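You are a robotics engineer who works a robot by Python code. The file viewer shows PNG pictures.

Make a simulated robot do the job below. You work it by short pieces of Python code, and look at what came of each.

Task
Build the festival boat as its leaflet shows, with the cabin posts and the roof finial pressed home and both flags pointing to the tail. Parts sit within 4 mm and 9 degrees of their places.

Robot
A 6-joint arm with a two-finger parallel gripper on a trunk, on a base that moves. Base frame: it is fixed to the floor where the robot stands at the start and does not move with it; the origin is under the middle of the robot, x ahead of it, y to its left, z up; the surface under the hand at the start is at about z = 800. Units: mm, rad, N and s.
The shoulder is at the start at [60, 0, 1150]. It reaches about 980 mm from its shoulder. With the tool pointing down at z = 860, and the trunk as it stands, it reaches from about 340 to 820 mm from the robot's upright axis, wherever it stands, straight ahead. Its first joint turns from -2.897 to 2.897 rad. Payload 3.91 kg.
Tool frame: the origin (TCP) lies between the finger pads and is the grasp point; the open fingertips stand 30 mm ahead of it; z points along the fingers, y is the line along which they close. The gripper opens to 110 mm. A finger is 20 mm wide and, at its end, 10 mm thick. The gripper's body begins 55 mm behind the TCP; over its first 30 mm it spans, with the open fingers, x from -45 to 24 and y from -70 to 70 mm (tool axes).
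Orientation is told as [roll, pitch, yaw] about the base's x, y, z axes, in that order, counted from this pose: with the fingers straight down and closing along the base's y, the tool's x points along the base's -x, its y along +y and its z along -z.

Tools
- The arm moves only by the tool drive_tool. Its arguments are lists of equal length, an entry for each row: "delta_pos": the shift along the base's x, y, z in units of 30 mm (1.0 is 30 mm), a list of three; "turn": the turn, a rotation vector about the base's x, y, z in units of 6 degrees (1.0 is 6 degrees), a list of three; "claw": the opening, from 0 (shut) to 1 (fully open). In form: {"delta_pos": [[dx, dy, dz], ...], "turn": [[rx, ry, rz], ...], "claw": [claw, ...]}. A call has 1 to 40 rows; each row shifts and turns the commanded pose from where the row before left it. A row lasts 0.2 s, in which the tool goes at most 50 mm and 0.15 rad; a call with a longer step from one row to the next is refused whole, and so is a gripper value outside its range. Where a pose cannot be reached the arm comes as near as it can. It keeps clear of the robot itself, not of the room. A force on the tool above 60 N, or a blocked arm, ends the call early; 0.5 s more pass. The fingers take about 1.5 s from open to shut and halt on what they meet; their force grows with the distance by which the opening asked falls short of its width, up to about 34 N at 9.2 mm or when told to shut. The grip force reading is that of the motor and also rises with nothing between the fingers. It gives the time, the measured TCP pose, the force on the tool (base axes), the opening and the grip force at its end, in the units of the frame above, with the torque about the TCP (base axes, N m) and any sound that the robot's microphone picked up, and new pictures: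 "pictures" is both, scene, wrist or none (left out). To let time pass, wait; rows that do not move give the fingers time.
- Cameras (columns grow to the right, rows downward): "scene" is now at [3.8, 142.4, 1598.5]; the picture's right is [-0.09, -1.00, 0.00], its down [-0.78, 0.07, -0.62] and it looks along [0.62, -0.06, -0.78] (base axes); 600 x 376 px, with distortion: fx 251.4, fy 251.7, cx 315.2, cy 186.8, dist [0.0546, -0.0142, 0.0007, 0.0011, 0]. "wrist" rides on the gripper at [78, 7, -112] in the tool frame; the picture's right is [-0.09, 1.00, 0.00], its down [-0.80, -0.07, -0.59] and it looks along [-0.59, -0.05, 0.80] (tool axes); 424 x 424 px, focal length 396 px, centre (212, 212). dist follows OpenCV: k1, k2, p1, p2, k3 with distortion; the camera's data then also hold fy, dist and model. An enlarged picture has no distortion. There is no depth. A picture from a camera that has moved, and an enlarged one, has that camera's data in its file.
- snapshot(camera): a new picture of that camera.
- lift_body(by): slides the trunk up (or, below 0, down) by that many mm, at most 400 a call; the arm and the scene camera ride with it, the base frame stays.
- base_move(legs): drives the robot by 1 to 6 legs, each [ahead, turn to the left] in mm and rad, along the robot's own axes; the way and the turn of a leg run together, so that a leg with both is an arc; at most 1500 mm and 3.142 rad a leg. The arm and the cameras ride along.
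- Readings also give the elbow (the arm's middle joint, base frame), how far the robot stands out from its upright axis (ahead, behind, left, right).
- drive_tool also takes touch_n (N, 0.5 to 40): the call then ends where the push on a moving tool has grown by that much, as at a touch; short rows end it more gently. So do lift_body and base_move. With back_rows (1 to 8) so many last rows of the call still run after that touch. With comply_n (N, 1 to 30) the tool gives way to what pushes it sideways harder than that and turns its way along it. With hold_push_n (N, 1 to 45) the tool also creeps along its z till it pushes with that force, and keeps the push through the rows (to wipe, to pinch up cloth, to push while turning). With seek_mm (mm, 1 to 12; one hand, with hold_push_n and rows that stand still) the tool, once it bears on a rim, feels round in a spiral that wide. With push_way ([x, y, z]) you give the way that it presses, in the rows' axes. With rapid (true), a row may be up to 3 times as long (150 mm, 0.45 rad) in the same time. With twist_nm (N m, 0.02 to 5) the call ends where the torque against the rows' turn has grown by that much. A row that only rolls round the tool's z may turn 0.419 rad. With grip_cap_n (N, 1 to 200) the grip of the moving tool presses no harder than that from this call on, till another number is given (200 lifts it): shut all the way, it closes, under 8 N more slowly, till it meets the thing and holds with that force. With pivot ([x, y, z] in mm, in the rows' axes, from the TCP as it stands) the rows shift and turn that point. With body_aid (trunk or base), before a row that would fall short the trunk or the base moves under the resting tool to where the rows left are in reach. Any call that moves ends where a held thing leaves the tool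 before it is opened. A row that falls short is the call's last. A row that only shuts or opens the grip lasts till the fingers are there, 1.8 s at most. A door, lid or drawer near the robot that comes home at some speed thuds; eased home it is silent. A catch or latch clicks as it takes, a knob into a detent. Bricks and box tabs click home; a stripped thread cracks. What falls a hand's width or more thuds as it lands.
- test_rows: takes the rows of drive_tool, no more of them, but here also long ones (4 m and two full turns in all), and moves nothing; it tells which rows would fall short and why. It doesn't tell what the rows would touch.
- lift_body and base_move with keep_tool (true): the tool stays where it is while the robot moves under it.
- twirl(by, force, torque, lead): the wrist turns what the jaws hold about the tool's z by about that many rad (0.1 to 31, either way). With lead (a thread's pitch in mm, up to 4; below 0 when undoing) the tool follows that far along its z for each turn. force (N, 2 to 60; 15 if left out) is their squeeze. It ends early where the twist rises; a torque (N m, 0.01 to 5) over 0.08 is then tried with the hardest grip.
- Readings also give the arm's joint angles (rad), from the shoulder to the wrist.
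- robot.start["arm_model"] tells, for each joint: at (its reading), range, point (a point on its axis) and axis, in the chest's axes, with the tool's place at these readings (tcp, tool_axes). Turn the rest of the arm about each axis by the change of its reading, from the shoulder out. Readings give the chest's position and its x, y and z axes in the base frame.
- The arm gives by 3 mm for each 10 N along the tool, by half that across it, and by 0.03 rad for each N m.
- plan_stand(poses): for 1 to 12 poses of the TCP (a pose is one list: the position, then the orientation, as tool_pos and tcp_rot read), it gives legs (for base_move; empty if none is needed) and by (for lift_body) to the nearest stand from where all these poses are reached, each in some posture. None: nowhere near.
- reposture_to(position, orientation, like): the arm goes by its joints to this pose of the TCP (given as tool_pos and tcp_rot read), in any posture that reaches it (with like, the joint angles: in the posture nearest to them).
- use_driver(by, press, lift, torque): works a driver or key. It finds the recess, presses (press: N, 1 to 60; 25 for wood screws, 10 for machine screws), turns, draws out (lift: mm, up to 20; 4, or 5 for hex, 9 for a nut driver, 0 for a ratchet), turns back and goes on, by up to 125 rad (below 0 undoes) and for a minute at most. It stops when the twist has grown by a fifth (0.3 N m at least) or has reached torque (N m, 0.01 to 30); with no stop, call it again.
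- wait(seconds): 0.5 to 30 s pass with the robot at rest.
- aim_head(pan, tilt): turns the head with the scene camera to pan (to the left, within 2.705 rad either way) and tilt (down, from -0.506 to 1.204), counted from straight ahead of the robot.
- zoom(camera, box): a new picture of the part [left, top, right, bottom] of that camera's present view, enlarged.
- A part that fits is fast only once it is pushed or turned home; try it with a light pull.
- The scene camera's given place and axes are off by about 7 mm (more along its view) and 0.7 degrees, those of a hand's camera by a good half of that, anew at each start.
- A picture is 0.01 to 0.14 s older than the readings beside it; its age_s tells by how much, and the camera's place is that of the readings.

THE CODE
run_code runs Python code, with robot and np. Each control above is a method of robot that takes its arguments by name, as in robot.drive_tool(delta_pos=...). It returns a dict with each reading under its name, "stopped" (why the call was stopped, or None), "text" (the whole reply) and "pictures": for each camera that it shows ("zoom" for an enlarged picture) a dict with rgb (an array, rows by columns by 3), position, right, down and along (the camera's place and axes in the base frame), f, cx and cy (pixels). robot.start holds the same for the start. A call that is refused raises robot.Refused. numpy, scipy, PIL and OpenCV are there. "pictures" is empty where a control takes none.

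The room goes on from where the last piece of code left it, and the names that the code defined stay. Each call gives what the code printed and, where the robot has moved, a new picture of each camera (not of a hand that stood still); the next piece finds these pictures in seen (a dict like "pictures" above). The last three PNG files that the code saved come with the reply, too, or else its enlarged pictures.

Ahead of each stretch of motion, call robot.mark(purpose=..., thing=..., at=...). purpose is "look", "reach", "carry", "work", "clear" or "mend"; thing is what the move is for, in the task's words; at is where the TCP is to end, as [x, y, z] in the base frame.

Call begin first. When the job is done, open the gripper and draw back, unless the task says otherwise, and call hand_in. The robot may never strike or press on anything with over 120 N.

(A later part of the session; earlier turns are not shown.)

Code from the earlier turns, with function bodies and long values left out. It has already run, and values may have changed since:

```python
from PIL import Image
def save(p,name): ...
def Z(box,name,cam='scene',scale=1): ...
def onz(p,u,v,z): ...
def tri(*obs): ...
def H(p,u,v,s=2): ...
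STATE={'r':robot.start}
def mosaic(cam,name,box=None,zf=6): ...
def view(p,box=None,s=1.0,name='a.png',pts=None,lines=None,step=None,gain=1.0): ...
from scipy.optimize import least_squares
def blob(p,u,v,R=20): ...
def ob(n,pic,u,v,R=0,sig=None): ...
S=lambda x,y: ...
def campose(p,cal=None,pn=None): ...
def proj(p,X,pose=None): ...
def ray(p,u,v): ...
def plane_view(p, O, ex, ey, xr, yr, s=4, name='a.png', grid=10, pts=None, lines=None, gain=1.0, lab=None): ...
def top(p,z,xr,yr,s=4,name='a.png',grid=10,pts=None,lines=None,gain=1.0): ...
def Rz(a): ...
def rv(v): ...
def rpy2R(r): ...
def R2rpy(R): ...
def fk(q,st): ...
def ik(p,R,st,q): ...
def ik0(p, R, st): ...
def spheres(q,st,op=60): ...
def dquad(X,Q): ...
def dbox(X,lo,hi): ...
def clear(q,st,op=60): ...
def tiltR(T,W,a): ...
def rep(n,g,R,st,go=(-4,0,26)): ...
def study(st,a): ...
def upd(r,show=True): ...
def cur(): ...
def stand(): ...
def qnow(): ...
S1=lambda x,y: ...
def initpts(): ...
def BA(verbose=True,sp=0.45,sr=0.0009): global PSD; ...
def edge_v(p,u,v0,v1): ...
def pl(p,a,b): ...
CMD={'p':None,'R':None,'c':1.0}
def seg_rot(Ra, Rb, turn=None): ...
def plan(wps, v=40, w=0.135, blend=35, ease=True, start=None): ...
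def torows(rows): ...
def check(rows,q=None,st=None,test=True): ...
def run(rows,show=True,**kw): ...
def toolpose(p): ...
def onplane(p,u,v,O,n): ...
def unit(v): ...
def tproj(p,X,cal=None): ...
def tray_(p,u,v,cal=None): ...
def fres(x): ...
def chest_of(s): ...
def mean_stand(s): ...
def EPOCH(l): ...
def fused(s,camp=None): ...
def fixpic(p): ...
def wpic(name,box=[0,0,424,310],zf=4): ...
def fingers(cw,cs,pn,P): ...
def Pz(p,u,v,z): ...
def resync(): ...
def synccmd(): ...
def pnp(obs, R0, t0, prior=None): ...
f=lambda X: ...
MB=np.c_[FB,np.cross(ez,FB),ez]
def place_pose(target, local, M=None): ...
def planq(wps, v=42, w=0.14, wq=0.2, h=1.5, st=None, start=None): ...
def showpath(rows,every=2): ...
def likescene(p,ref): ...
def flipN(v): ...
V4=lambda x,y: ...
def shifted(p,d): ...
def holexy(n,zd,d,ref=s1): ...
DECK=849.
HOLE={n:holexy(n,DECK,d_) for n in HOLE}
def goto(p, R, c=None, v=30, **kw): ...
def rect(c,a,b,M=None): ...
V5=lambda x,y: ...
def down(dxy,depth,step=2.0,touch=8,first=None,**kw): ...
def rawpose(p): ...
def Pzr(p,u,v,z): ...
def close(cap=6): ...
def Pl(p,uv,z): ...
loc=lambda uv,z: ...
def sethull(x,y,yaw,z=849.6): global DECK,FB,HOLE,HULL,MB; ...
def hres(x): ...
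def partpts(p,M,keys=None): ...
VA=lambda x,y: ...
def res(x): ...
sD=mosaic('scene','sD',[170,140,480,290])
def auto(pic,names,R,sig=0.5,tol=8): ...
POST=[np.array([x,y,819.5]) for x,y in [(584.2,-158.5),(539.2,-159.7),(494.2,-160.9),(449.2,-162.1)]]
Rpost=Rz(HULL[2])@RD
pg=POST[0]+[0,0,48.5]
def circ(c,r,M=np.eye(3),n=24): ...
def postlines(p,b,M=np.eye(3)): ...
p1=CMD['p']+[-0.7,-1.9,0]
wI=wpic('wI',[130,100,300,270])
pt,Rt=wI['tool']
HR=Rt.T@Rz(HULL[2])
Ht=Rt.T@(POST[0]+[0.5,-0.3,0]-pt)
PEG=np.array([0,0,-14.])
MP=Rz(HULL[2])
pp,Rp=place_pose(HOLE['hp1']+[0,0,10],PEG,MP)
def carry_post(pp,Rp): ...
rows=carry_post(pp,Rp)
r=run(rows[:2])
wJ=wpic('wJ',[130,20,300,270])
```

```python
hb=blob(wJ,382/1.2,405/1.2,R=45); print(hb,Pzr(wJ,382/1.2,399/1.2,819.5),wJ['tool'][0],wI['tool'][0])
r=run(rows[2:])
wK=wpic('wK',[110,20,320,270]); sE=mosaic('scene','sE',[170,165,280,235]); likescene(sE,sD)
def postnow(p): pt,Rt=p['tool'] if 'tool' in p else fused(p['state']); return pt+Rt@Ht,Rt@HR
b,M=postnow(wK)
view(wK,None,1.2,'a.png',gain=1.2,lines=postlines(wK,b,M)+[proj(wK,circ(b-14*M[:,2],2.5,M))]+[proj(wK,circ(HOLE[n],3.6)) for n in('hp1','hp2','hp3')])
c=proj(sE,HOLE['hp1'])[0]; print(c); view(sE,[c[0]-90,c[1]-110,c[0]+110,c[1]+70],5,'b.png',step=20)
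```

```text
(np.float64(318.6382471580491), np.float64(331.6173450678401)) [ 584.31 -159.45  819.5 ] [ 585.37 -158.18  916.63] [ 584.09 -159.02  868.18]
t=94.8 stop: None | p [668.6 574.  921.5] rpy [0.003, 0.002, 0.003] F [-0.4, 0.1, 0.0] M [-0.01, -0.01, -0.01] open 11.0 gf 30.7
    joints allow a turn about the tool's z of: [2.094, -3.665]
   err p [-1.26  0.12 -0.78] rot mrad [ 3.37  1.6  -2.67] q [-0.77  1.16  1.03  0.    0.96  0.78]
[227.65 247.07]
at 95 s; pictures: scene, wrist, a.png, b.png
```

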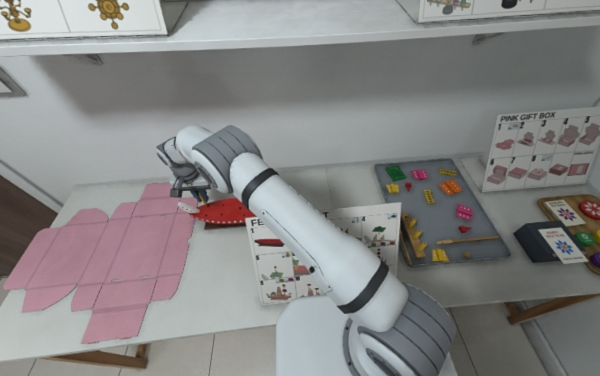

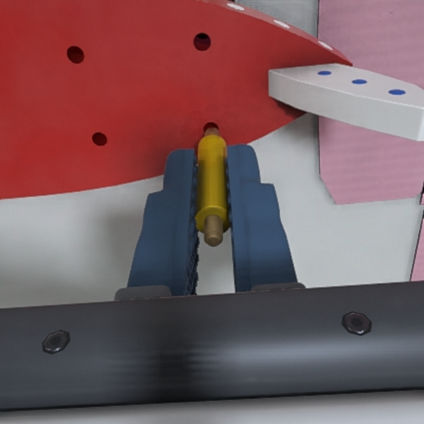

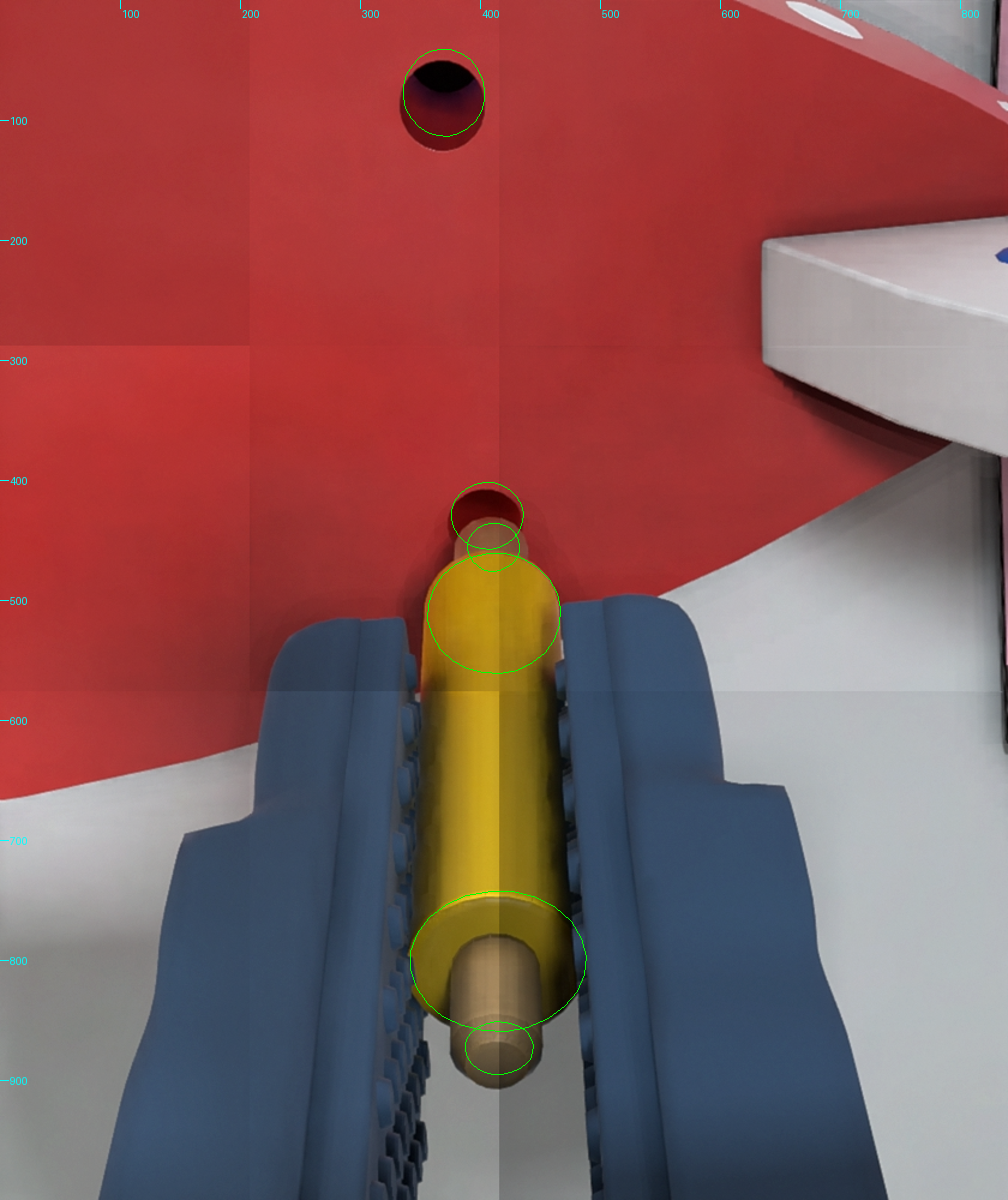

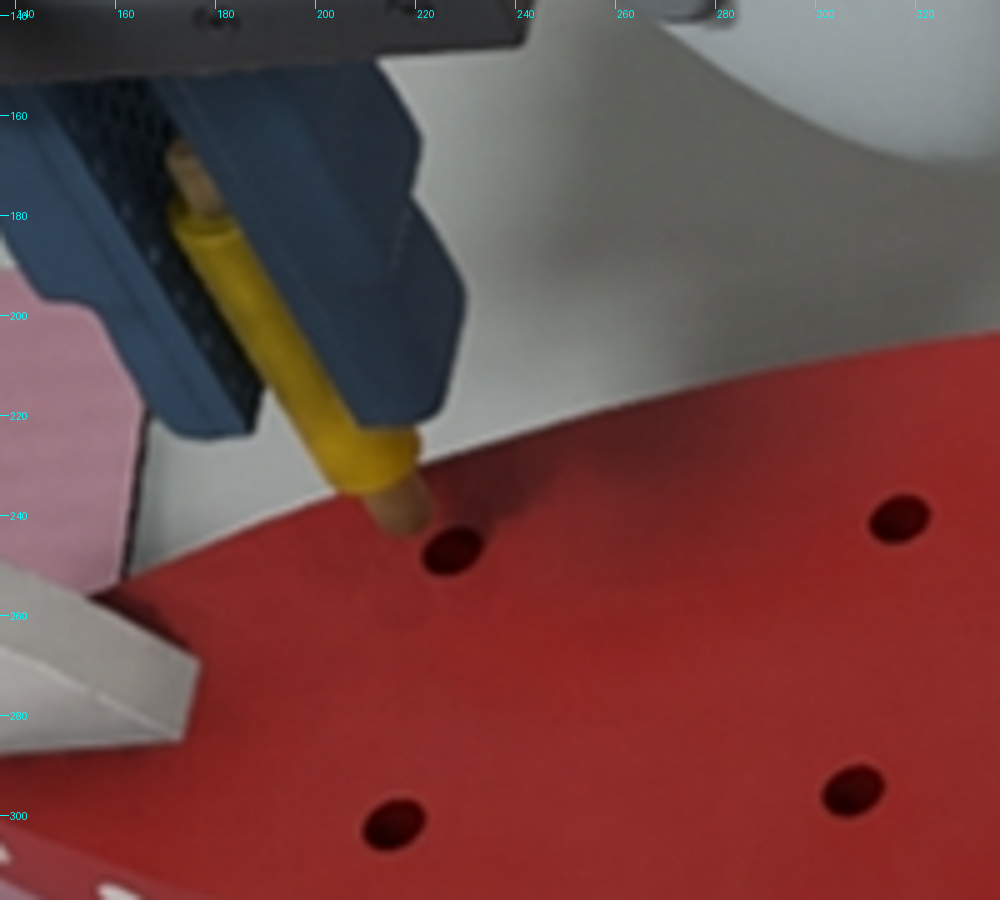

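```python
h3=Pzr(wK,443/1.2,105.5/1.2,DECK); h1=h3+MB@[0,40,0]; front=Pzr(wK,485/1.2,489/1.2,DECK)
tip=b-14*M[:,2]+[-0.15,-0.35,0]; print(h3,h1,front+[3.7,0,0],tip,h1-tip,M[:,2])
off=h1-tip
r=down(off[:2],24.5,2.0,10,first=4)
```

```text
[631.46 573.56 849.6 ] [671.46 573.9  849.6 ] [671.27 574.11 849.6 ] [669.22 574.39 859.41] [ 2.24 -0.49 -9.81] [ 0. -0.  1.]
t=97.5 stop: None | p [672.  573.3 898. ] rpy [0.004, 0.002, 0.005] F [0.1, 0.1, 0.4] M [-0.02, -0.02, 0.02] open 11.0 gf 30.5
    joints allow a turn about the tool's z of: [2.094, -3.665]
   err p [-0.1  -0.09  0.22] rot mrad [ 4.37  1.61 -0.67] q [-0.77  1.2   1.    0.    0.93  0.78]
   moved [  2.88  -0.6  -24.2 ]
at 98 s; pictures: scene, wrist
```

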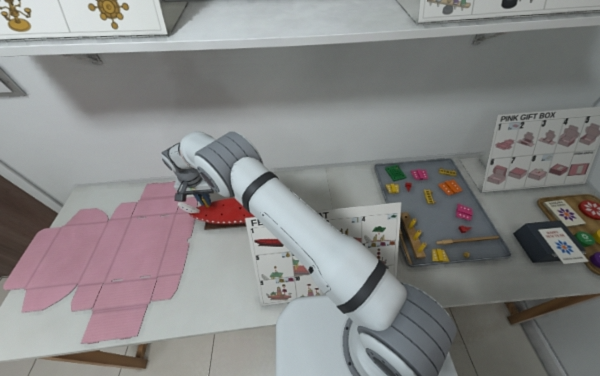

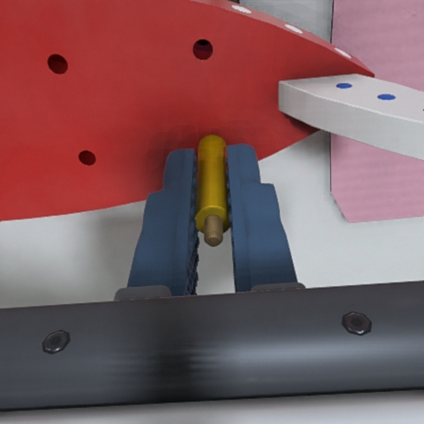

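```python
wL=wpic('wL',[160,100,266,270]); sF=mosaic('scene','sF',[170,165,280,235]); likescene(sF,sD)
view(sF,[c[0]-60,c[1]-70,c[0]+60,c[1]+40],7,'b.png',step=20)
robot.mark(purpose='work',thing='cabin post',at=(CMD['p']-[0,0,1]).tolist())
r=down((0,0),8,0.7,20)
wM=wpic('wM',[160,100,266,270]); sG=mosaic('scene','sG',[170,165,280,235]); likescene(sG,sD)
view(sG,[c[0]-60,c[1]-70,c[0]+60,c[1]+40],7,'c.png',step=20)
Image.fromarray(np.hstack([wL['rgb'],wM['rgb']])).resize((int(wL['rgb'].shape[1]*3),int(wL['rgb'].shape[0]*1.5))).save('a.png')
```

```text
t=100.1 stop: None | p [672.  573.4 897.6] rpy [0.005, -0.002, 0.006] F [-0.6, 0.3, 14.9] M [-0.05, 0.08, 0.0] open 11.0 gf 30.6
    joints allow a turn about the tool's z of: [2.094, -3.665] / heard: snap
   err p [-0.1   0.01  7.82] rot mrad [ 5.39 -2.38  0.34] q [-0.77  1.21  1.    0.    0.93  0.78]
   moved [ 0.46  0.4  -1.03]
at 100 s; pictures: scene, wrist, b.png, c.png, a.png
```

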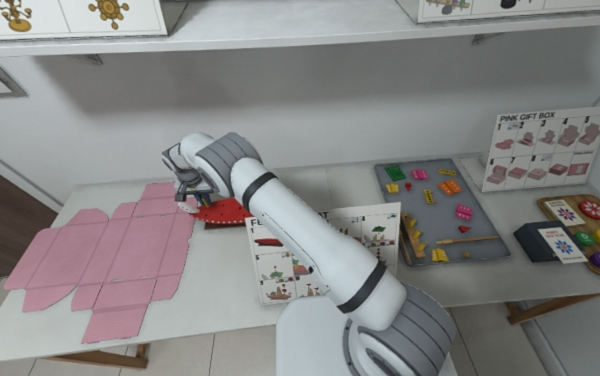

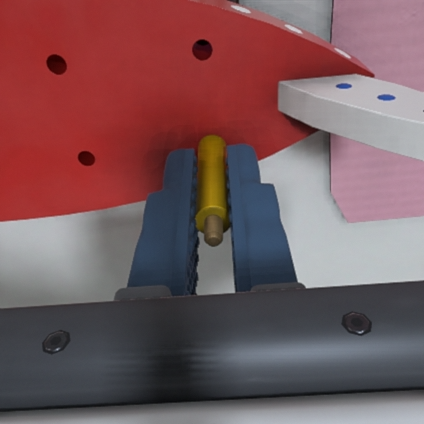

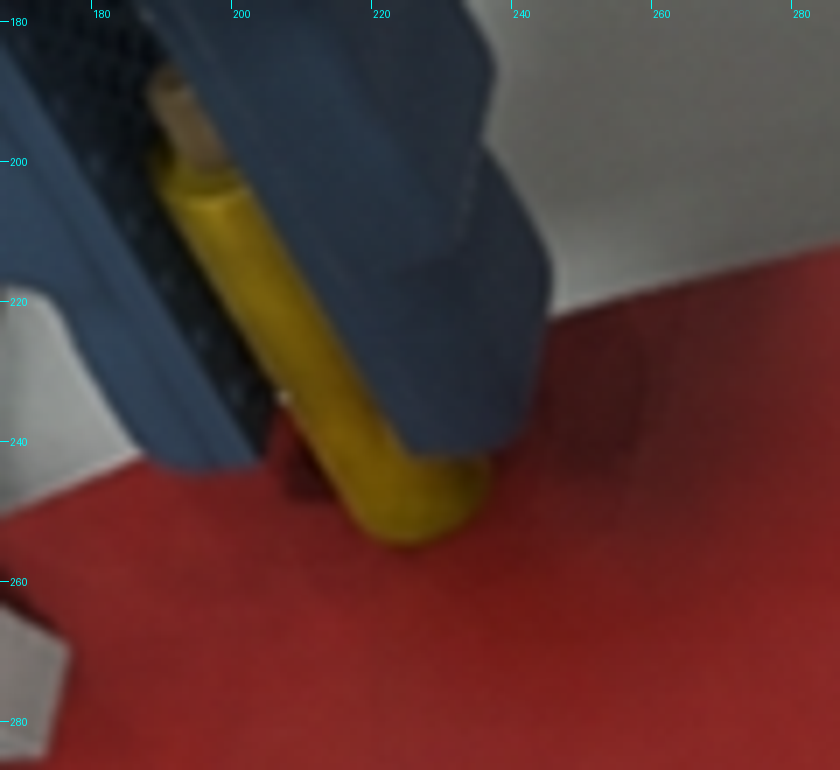

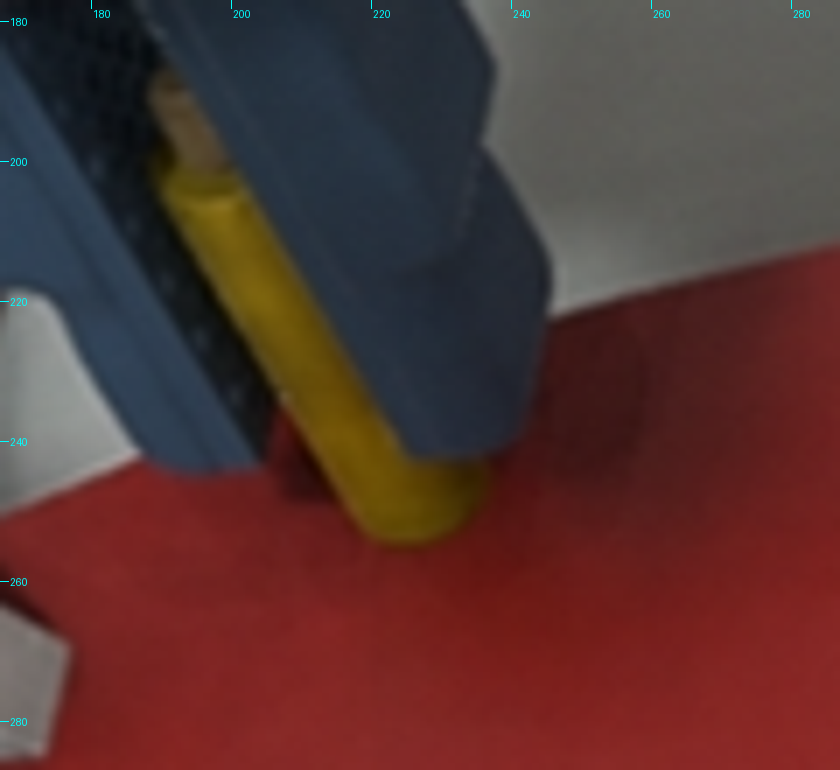

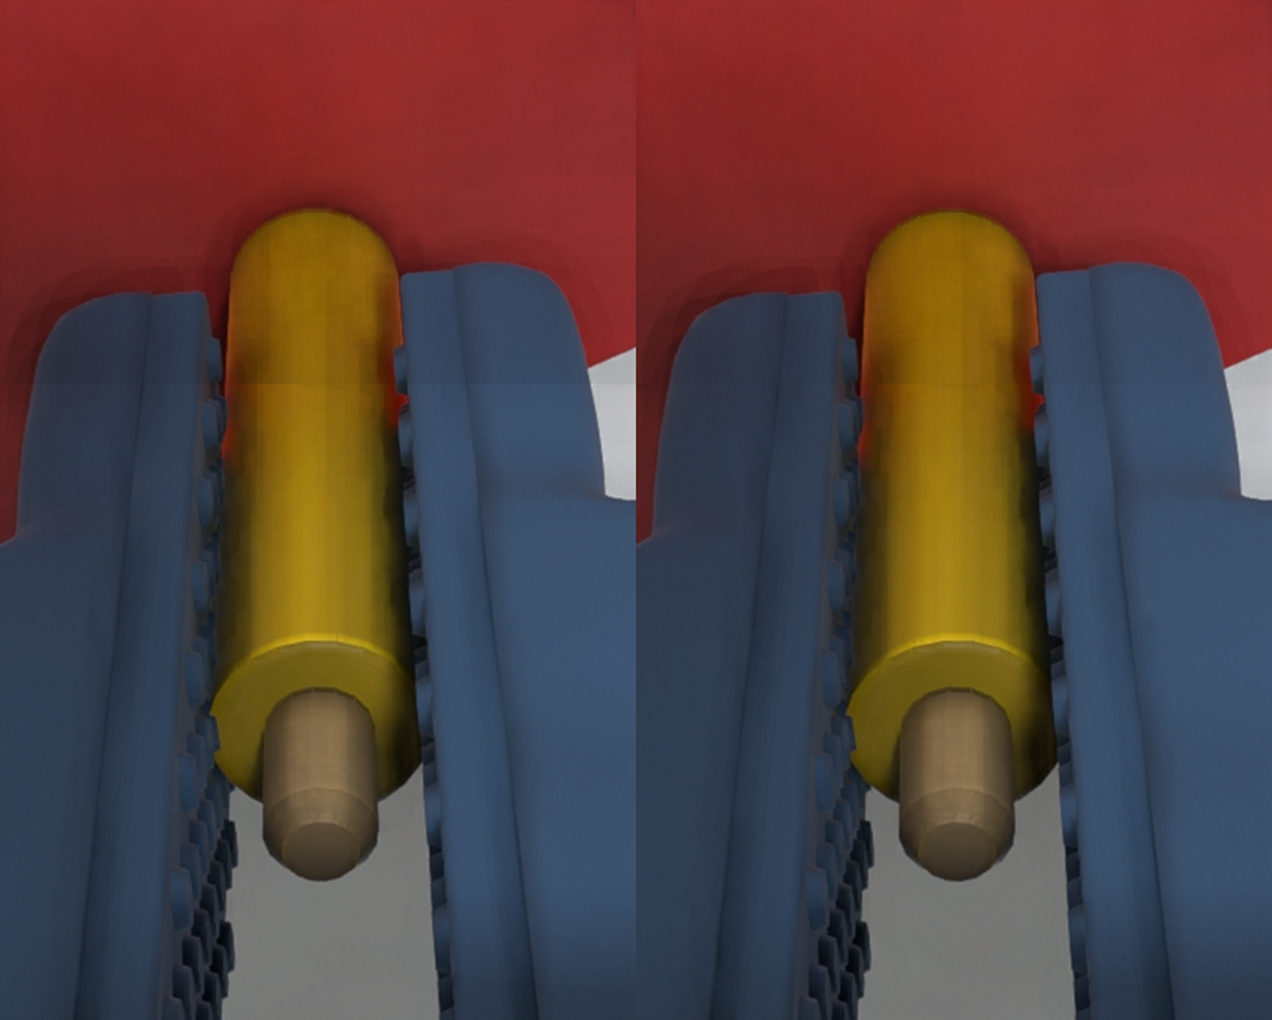

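```python
def release_post(nextg,relief=7.0):
    p0=CMD['p']+[0,0,relief];R=CMD['R']
    rel=[(p0,R,0.0),(p0,R,0.16),(p0,R,0.25)]
    ps=fused(STATE['r'])[0]; dlt=p0-ps   # commanded minus measured
    dlt[2]=0
    rows=planq([('l',p0+[0,0,75],None,None),('l',[665,320,985],None,None),('l',[650,-60,975],Rpost,None),('l',nextg+dlt+[15,5,85],None,None),('l',nextg+dlt+[0,0,55],None,None),('l',nextg+dlt,None,None)],start=(p0,R,0.25,qnow()),h=1.6,v=45)
    return rel,rows
for P in POST: P[1]-=0.5
pg=POST[1]+[0,0,48.5]
rel,rows=release_post(pg); check(rel+rows); showpath(rows)
```

```text
rows 26 end q [ 0.58  0.83  2.11  0.    0.21 -0.57] lim 0.44 dq 0.16 err 0.0 minbend 0.21 {'leaf': 35, 'shelf': 58}
  test: every row is in reach
[672. 573. 911.] [-0. -0. -1.] [-1.   -0.01  0.  ] 0.25
[671. 551. 971.] [-0. -0. -1.] [-1.   -0.01  0.  ] 0.25
[669. 466. 977.] [-0. -0. -1.] [-1.   -0.01  0.  ] 0.25
[667. 378. 982.] [-0. -0. -1.] [-1.   -0.01  0.  ] 0.25
[664. 291. 984.] [-0. -0. -1.] [-1.   -0.01  0.  ] 0.25
[660. 203. 982.] [-0. -0. -1.] [-1.   -0.01  0.  ] 0.25
[657. 116. 980.] [-0. -0. -1.] [-1.   -0.01  0.  ] 0.25
[653.  28. 977.] [-0. -0. -1.] [-1.   -0.01  0.  ] 0.25
[644. -57. 974.] [-0. -0. -1.] [-1.   -0.01  0.  ] 0.25
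[ 589. -121.  961.] [-0. -0. -1.] [-1.   -0.01  0.  ] 0.25
[ 543. -160.  919.] [-0. -0. -1.] [-1.   -0.01  0.  ] 0.25
[ 539. -161.  868.] [-0. -0. -1.] [-1.   -0.01  0.  ] 0.25
at 100 s; pictures: scene, wrist
```

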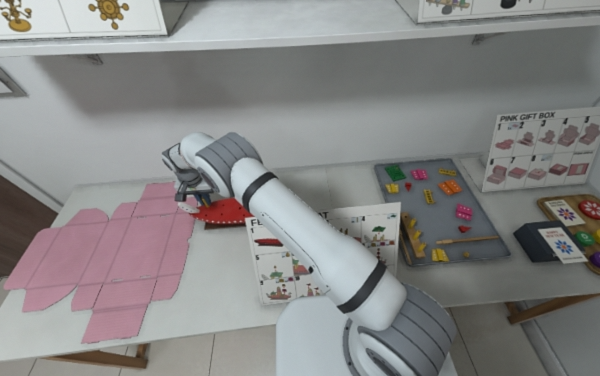

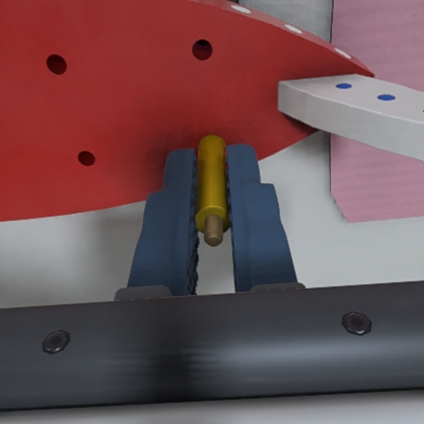

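```python
robot.mark(purpose='clear',thing='cabin post',at=(CMD['p']+[0,0,80]).tolist()); r=run(rel,show=False)
robot.mark(purpose='reach',thing='cabin post',at=pg.tolist()); r=run(rows)
wN=wpic('wN',[130,60,300,270]); view(wN,None,1.2,'a.png',gain=1.4,lines=postlines(wN,POST[1]))
print(fused(r)[0]-pg)
sH=mosaic('scene','sH',[170,165,300,235]); likescene(sH,sD); view(sH,None,2,'b.png',lines=postlines(sH,HOLE['hp1']))
```

```text
t=106.5 stop: None | p [ 538.5 -161.5  866.9] rpy [0.002, -0.002, 0.005] F [0.5, 0.0, -0.5] M [0.05, -0.04, 0.0] open 27.3 gf 0.2
    joints allow a turn about the tool's z of: [3.491, -2.443]
   err p [-0.54 -0.65 -1.1 ] rot mrad [ 2.01 -1.99 -3.4 ] q [ 0.59  0.83  2.1   0.01  0.21 -0.58]
[-0.28 -1.32 -1.5 ]
at 106 s; pictures: scene, wrist, a.png, b.png
```

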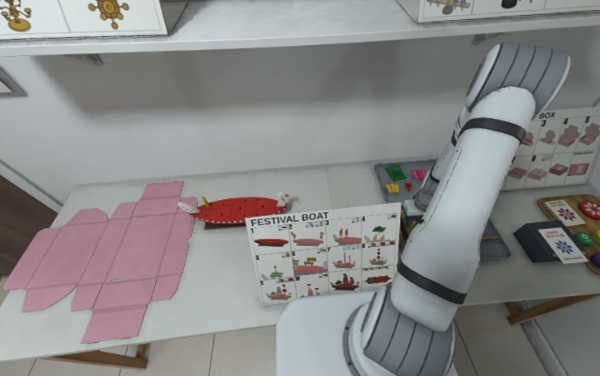

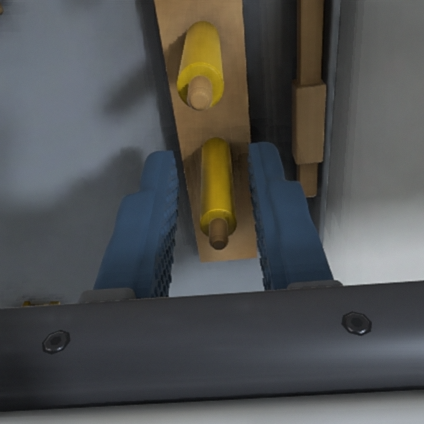

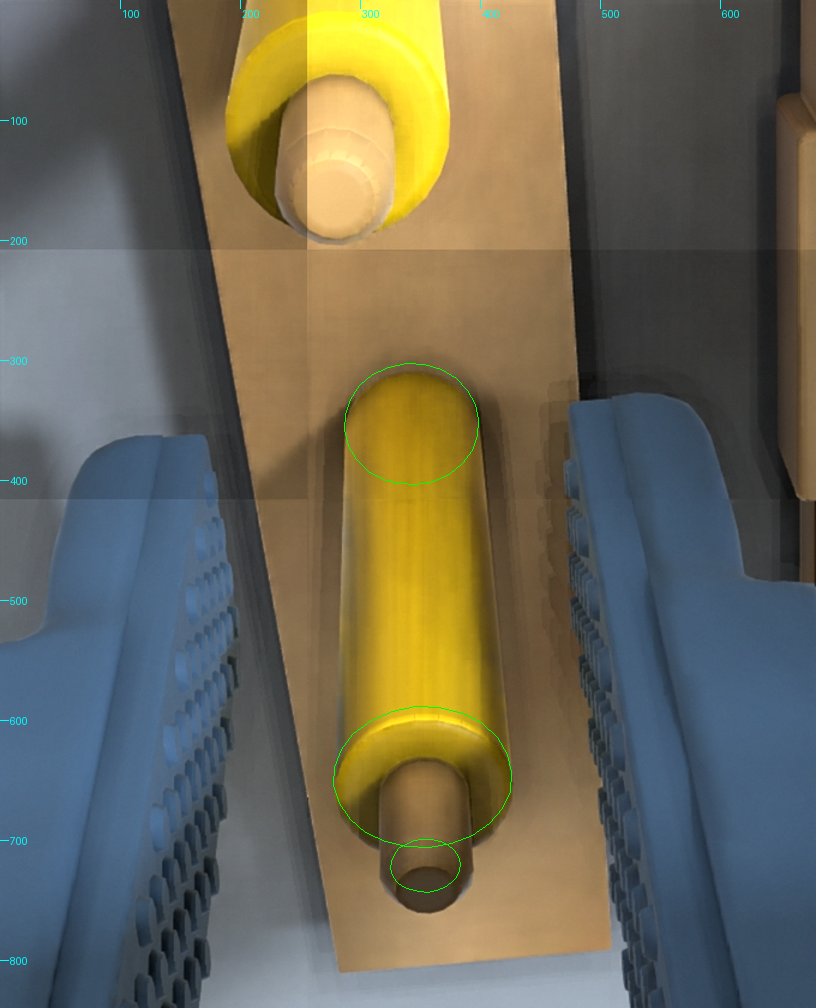

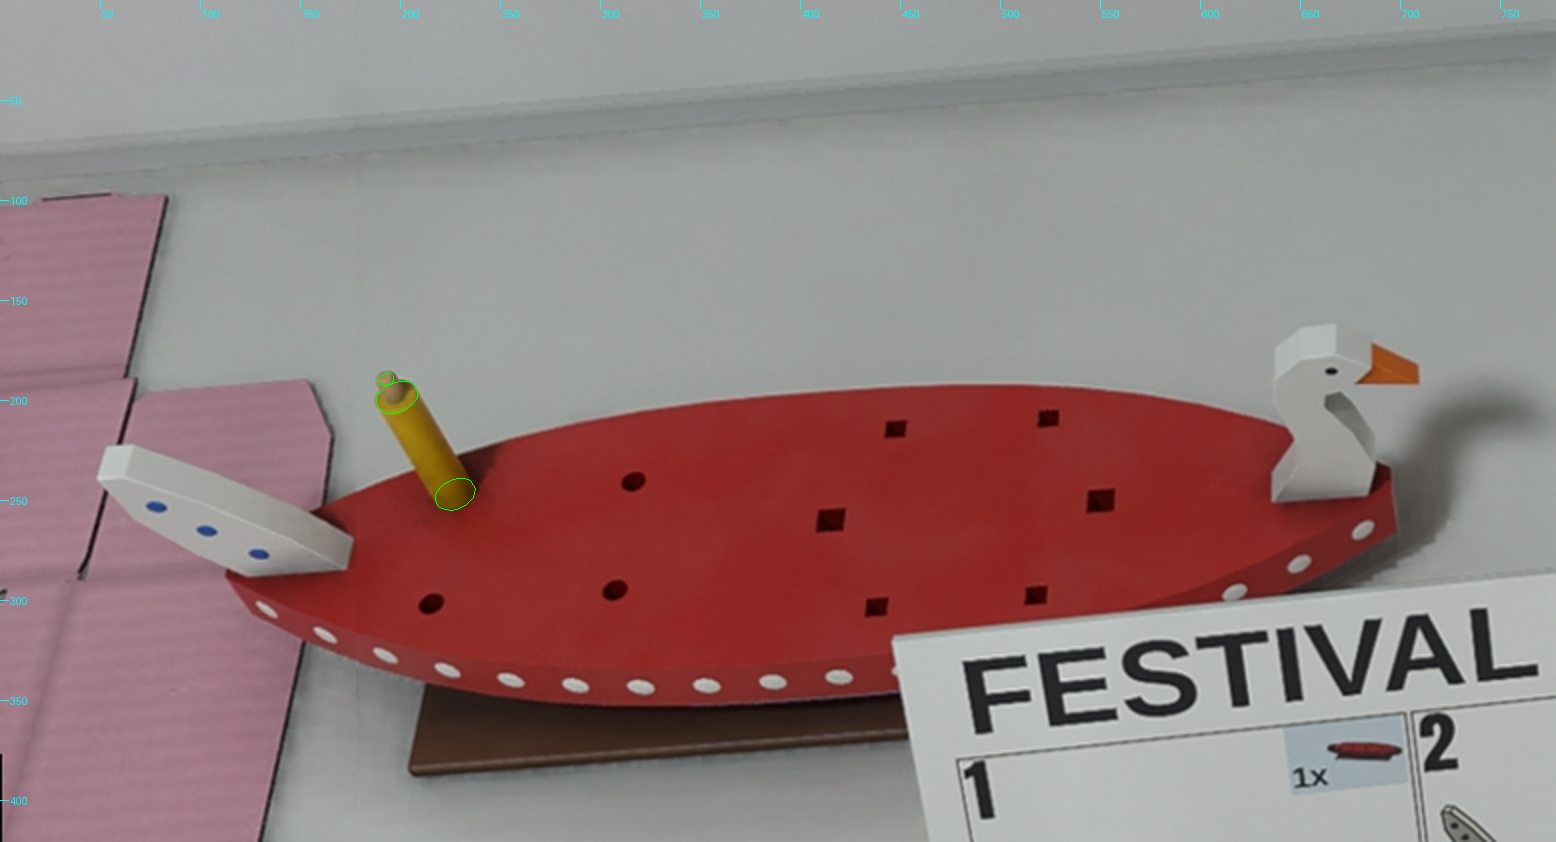

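```python
def grab_and_carry(i,hole,corr,tag):
    global HR,Ht
    resync(); p1=CMD['p']+corr
    r=run([(p1,Rpost,0.2),(p1,Rpost,0.0),(p1,Rpost,0.0),(p1,Rpost,0.0),(p1,Rpost,0.0)]); 
    if r['gripper_force']<28: r=run([(p1,Rpost,0.0)])
    resync(); pt,Rt=CMD['p'],CMD['R']
    HR=Rt.T@MP; Ht=Rt.T@(POST[i]+[0.5,0,0]-pt); Ht[1]=-0.1; print('Ht',Ht)
    pp,Rp=place_pose(HOLE[hole]+[0.8,-0.2,9],PEG,MP)
    rows=carry_post(pp,Rp); check(rows,test=False)
    robot.mark(purpose='carry',thing='cabin post',at=(pp-[0,0,23]).tolist())
    r=run(rows)
    w=wpic('w'+tag,[60,20,350,270]); b,M=postnow(w)
    view(w,None,1.2,'a.png',gain=1.2,lines=postlines(w,b,M)+[proj(w,circ(b-14*M[:,2],2.5,M))]+[proj(w,circ(HOLE[n],3.7)) for n in('hp1','hp2','hp3','hp4')])
    s_=mosaic('scene','s'+tag,[170,165,280,235]); likescene(s_,sD)
    c=proj(s_,HOLE[hole])[0]; view(s_,[c[0]-90,c[1]-110,c[0]+110,c[1]+70],4,'b.png',step=20,pts=proj(s_,np.array([HOLE[hole],b-14*M[:,2]])))
    return w,b,M
w,b,M=grab_and_carry(1,'hp2',np.array([0,1.2,1.3]),'P2')
```

```text
t=107.9 stop: None | p [ 539.3 -160.6  869. ] rpy [0.002, -0.002, 0.005] F [-0.2, 0.4, 0.2] M [-0.02, 0.02, 0.02] open 11.0 gf 34.0
    mean force: [0.03, 0.05, 0.11] / joints allow a turn about the tool's z of: [3.491, -2.443]
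   err p [ 0.38 -0.28  1.2 ] rot mrad [ 2.01 -1.99 -3.4 ] q [ 0.58  0.83  2.1   0.01  0.21 -0.58]
Ht [-0.41 -0.1  48.91]
rows 21 end q [-0.72  1.06  1.24  0.    0.84  0.73] lim 0.43 dq 0.11 err 0.0 minbend 0.23 {'leaf': 35, 'shelf': 54}
t=112.7 stop: None | p [672.  518.4 920.9] rpy [0.003, -0.002, 0.005] F [0.6, 0.0, -0.4] M [0.01, 0.03, -0.02] open 11.0 gf 34.1
    joints allow a turn about the tool's z of: [2.269, -3.665]
   err p [ 0.71 -0.48 -0.61] rot mrad [ 0.67 -1.38  0.34] q [-0.71  1.06  1.24  0.    0.84  0.72]
at 113 s; pictures: scene, wrist, a.png, b.png
```

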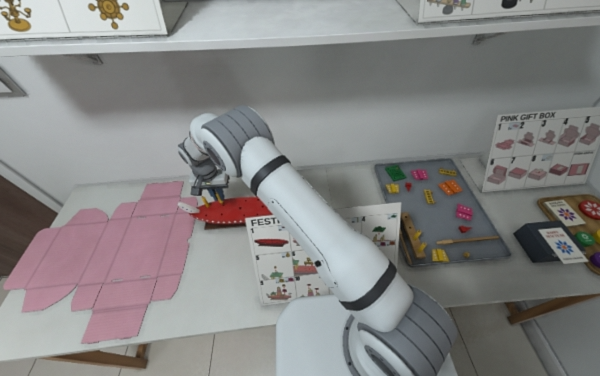

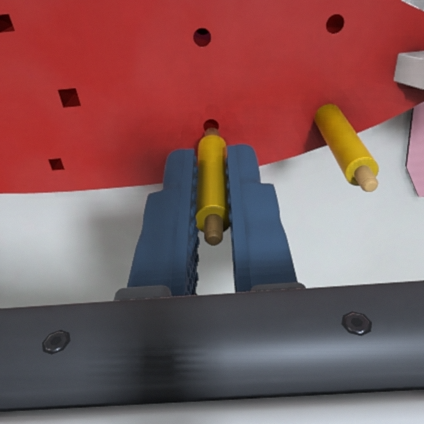

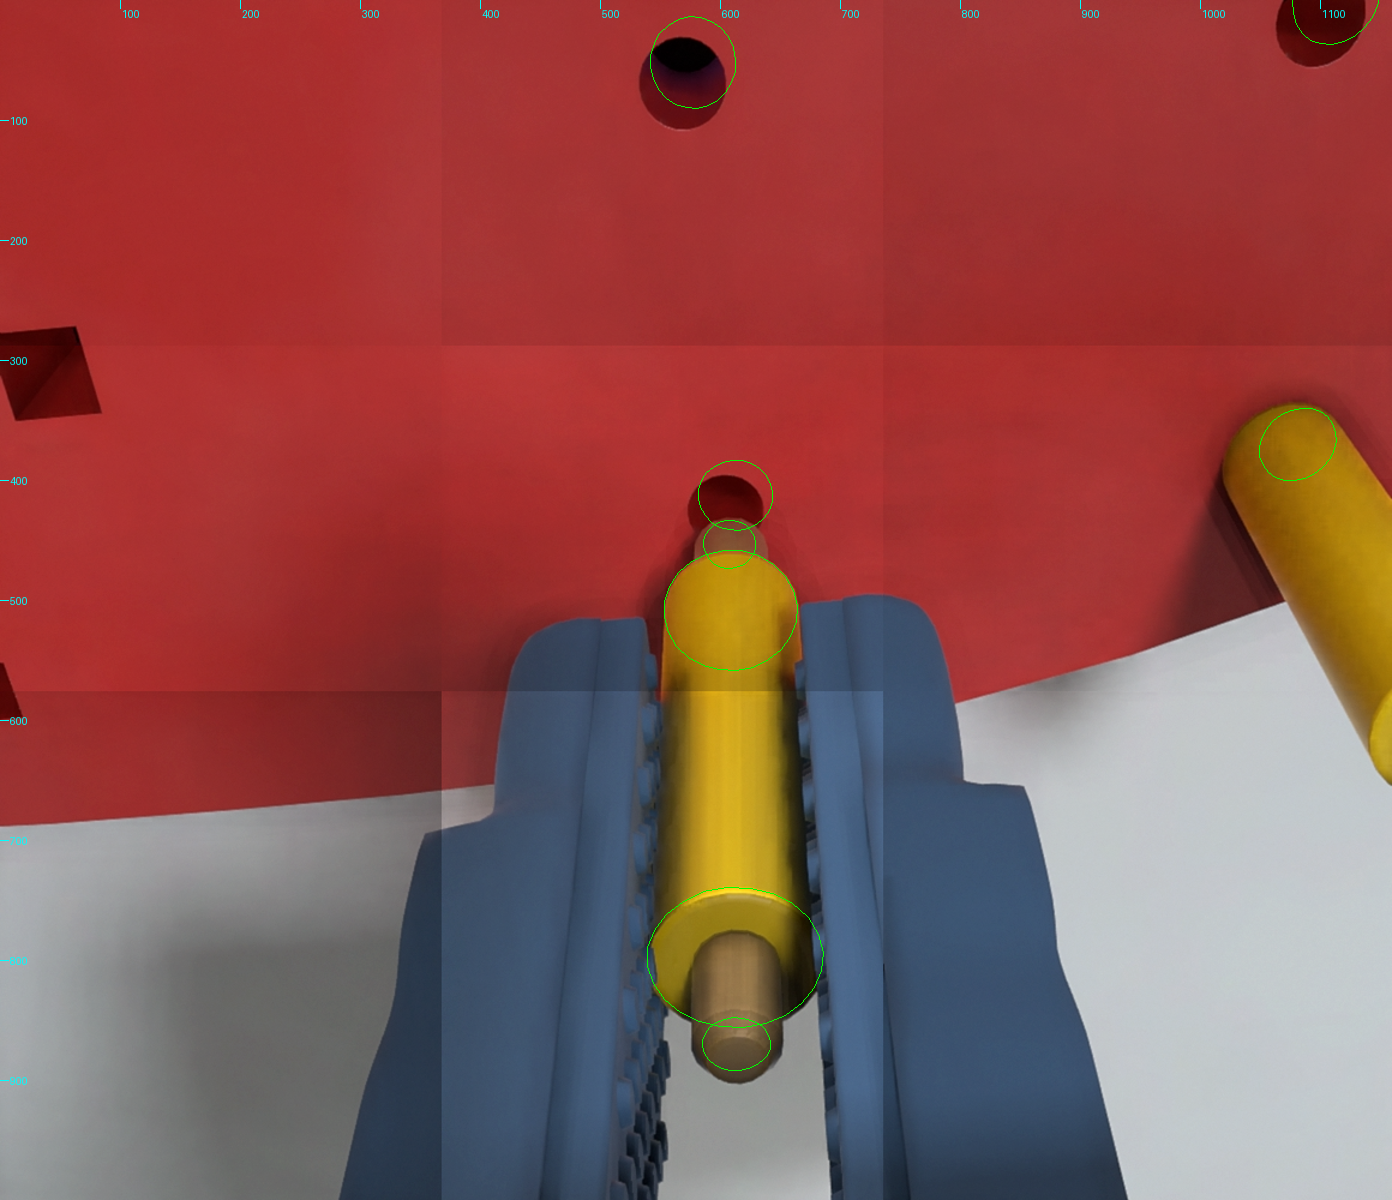

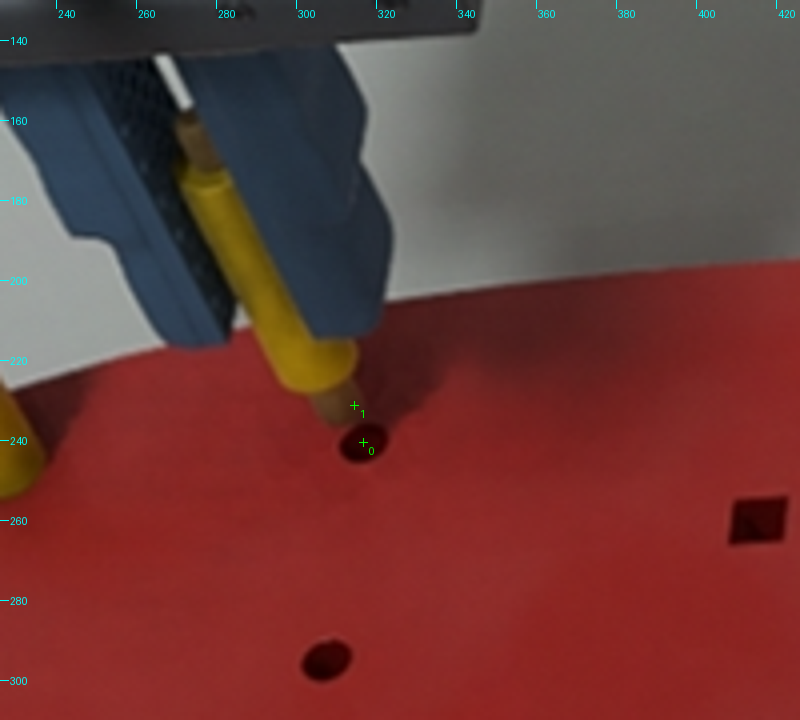

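```python
def locate(p,obs,prior=(3,3,1.0)):
    # shift of the true hand pose from the read one, from known points seen in a wrist picture
    o,R=rawpose(p)
    def res(x): return np.r_[np.concatenate([(proj(p,X,(o+x,R))[0]-np.array(uv))/1.5 for X,uv in obs]),x/np.array(prior)]
    s=least_squares(res,np.zeros(3)); print('locate',s.x,'rms %.2f'%np.sqrt((s.fun**2).mean()),'sd',np.sqrt(np.diag(np.linalg.inv(s.jac.T@s.jac)))); return s.x
k=1/1.2
d=locate(w,[(HOLE['hp4'],(682.5*k,83*k)),(HOLE['hM']+MB@[-4.2,-4.2,0],(77*k,326*k)),(HOLE['hM']+MB@[-4.2,4.2,0],(102*k,413*k)),(HOLE['hM']+MB@[4.2,4.2,0],(16*k,421*k)),(HOLE['hp2']+[-3.7,0,0],(724*k,475*k))])
tip=b-14*M[:,2]+d; off=HOLE['hp2']-tip; print(off)
def insert_post(off):
    depth=-off[2]+14
    p=CMD['p'].copy();R=CMD['R'];rows=[]
    zs=list(np.linspace(3.5,depth,int(np.ceil((depth-3.5)/2.5))+1))+list(depth+np.arange(1,9)*1.0)
    rows=[(p+[off[0],off[1],-z],R,0.0) for z in zs]
    p0=fused(STATE['r'])[0]; r=run(rows,touch_n=22); print('moved',fused(r)[0]-p0,'expected',-depth)
    return r
r=insert_post(off)
```

```text
locate [-1.54  1.02  0.13] rms 0.31 sd [0.14 0.12 0.38]
[ 0.22 -0.25 -8.38]
t=116.3 stop: None | p [672.1 518.2 898.2] rpy [0.002, -0.003, 0.006] F [0.6, -2.2, 14.9] M [-0.1, 0.02, 0.01] open 11.0 gf 33.8
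    joints allow a turn about the tool's z of: [2.269, -3.665] / heard: snap
   err p [ 0.59 -0.43  7.07] rot mrad [-0.33 -2.39  1.33] q [-0.71  1.11  1.22  0.    0.81  0.73]
moved [  0.12   0.65 -23.02] expected -22.377928179278
at 116 s; pictures: scene, wrist
```

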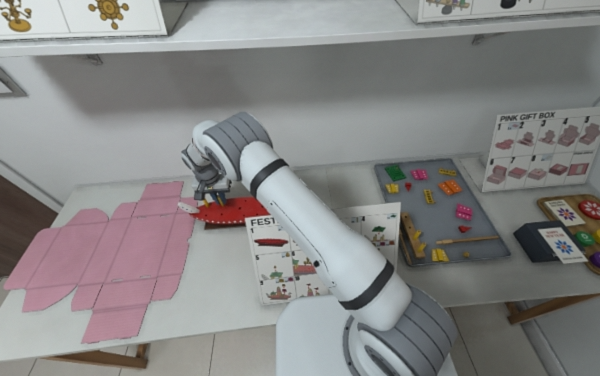

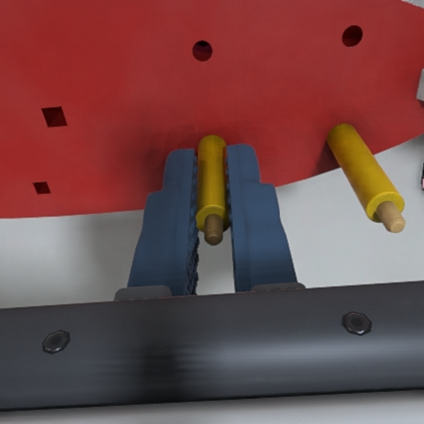

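```python
def release_post(nextg,relief=7.0):
    p0=CMD['p']+[0,0,relief];R=CMD['R']
    rel=[(p0,R,0.0),(p0,R,0.16),(p0,R,0.25)]
    rows=planq([('l',p0+[0,0,75],None,None),('l',[660,320,985],None,None),('l',[635,-95,970],Rpost,None),('l',nextg+[30,0,80],None,None),('l',nextg+[0,0,62],None,None),('l',nextg,None,None)],start=(p0,R,0.25,qnow()),h=1.5,v=45)
    return rel,rows
def carry_post(pp,Rp):
    p0=CMD['p']
    return planq([('l',p0+[0,0,70],None,None),('l',[640,-100,985],None,None),('l',[655,300,1015],Rp,None),('l',pp+[0,-25,75],None,None),('l',pp,None,None)],h=1.6,v=45)
pg=POST[2]+[0,0.6,49.3]
rel,rows=release_post(pg); check(rel+rows); showpath(rows[-8:],1)
```

```text
rows 25 end q [ 0.64  0.8   2.22  0.    0.12 -0.63] lim 0.33 dq 0.13 err 0.0 minbend 0.12 {'leaf': 41, 'shelf': 62}
  test: every row is in reach
[638. -43. 972.] [ 0.  0. -1.] [-1.   -0.01 -0.  ] 0.25
[631. -85. 970.] [ 0.  0. -1.] [-1.   -0.01 -0.  ] 0.25
[ 603. -114.  964.] [ 0. -0. -1.] [-1.   -0.01 -0.  ] 0.25
[ 565. -136.  957.] [ 0. -0. -1.] [-1.   -0.01 -0.  ] 0.25
[ 527. -155.  947.] [ 0. -0. -1.] [-1.   -0.01 -0.  ] 0.25
[ 500. -161.  922.] [ 0. -0. -1.] [-1.   -0.01 -0.  ] 0.25
[ 494. -161.  884.] [ 0. -0. -1.] [-1.   -0.01 -0.  ] 0.25
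[ 494. -161.  869.] [ 0. -0. -1.] [-1.   -0.01 -0.  ] 0.25
at 116 s; pictures: scene, wrist
```

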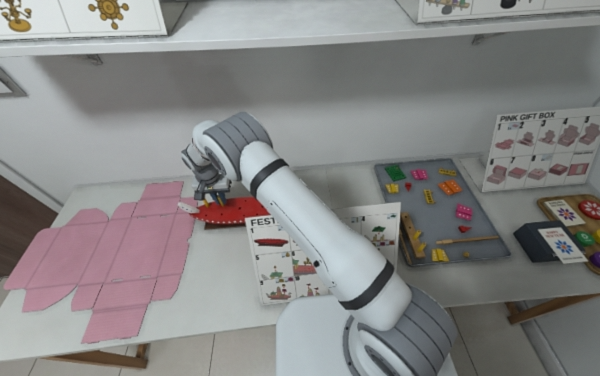

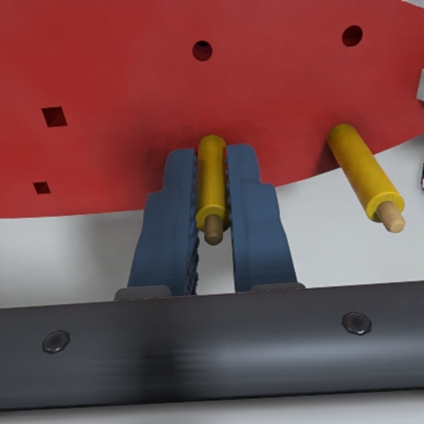

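```python
robot.mark(purpose='clear',thing='cabin post',at=(CMD['p']+[0,0,80]).tolist()); r=run(rel,show=False)
robot.mark(purpose='reach',thing='cabin post',at=pg.tolist()); r=run(rows)
wO=wpic('wO'); view(wO,None,1,'a.png',gain=1.5,lines=postlines(wO,POST[2]))
print(fused(r)[0]-POST[2]-[0,0,48.5])
```

```text
t=122.3 stop: None | p [ 493.3 -160.1  869.1] rpy [0.002, 0.003, 0.011] F [0.4, -0.2, 0.0] M [-0.01, 0.0, 0.02] open 28.0 gf 0.0
    joints allow a turn about the tool's z of: [3.665, -2.443]
   err p [-0.9  0.7  0.3] rot mrad [1.97 3.02 2.59] q [ 0.64  0.8   2.22 -0.01  0.13 -0.63]
[-0.65  1.01  0.62]
at 122 s; pictures: scene, wrist, a.png
```

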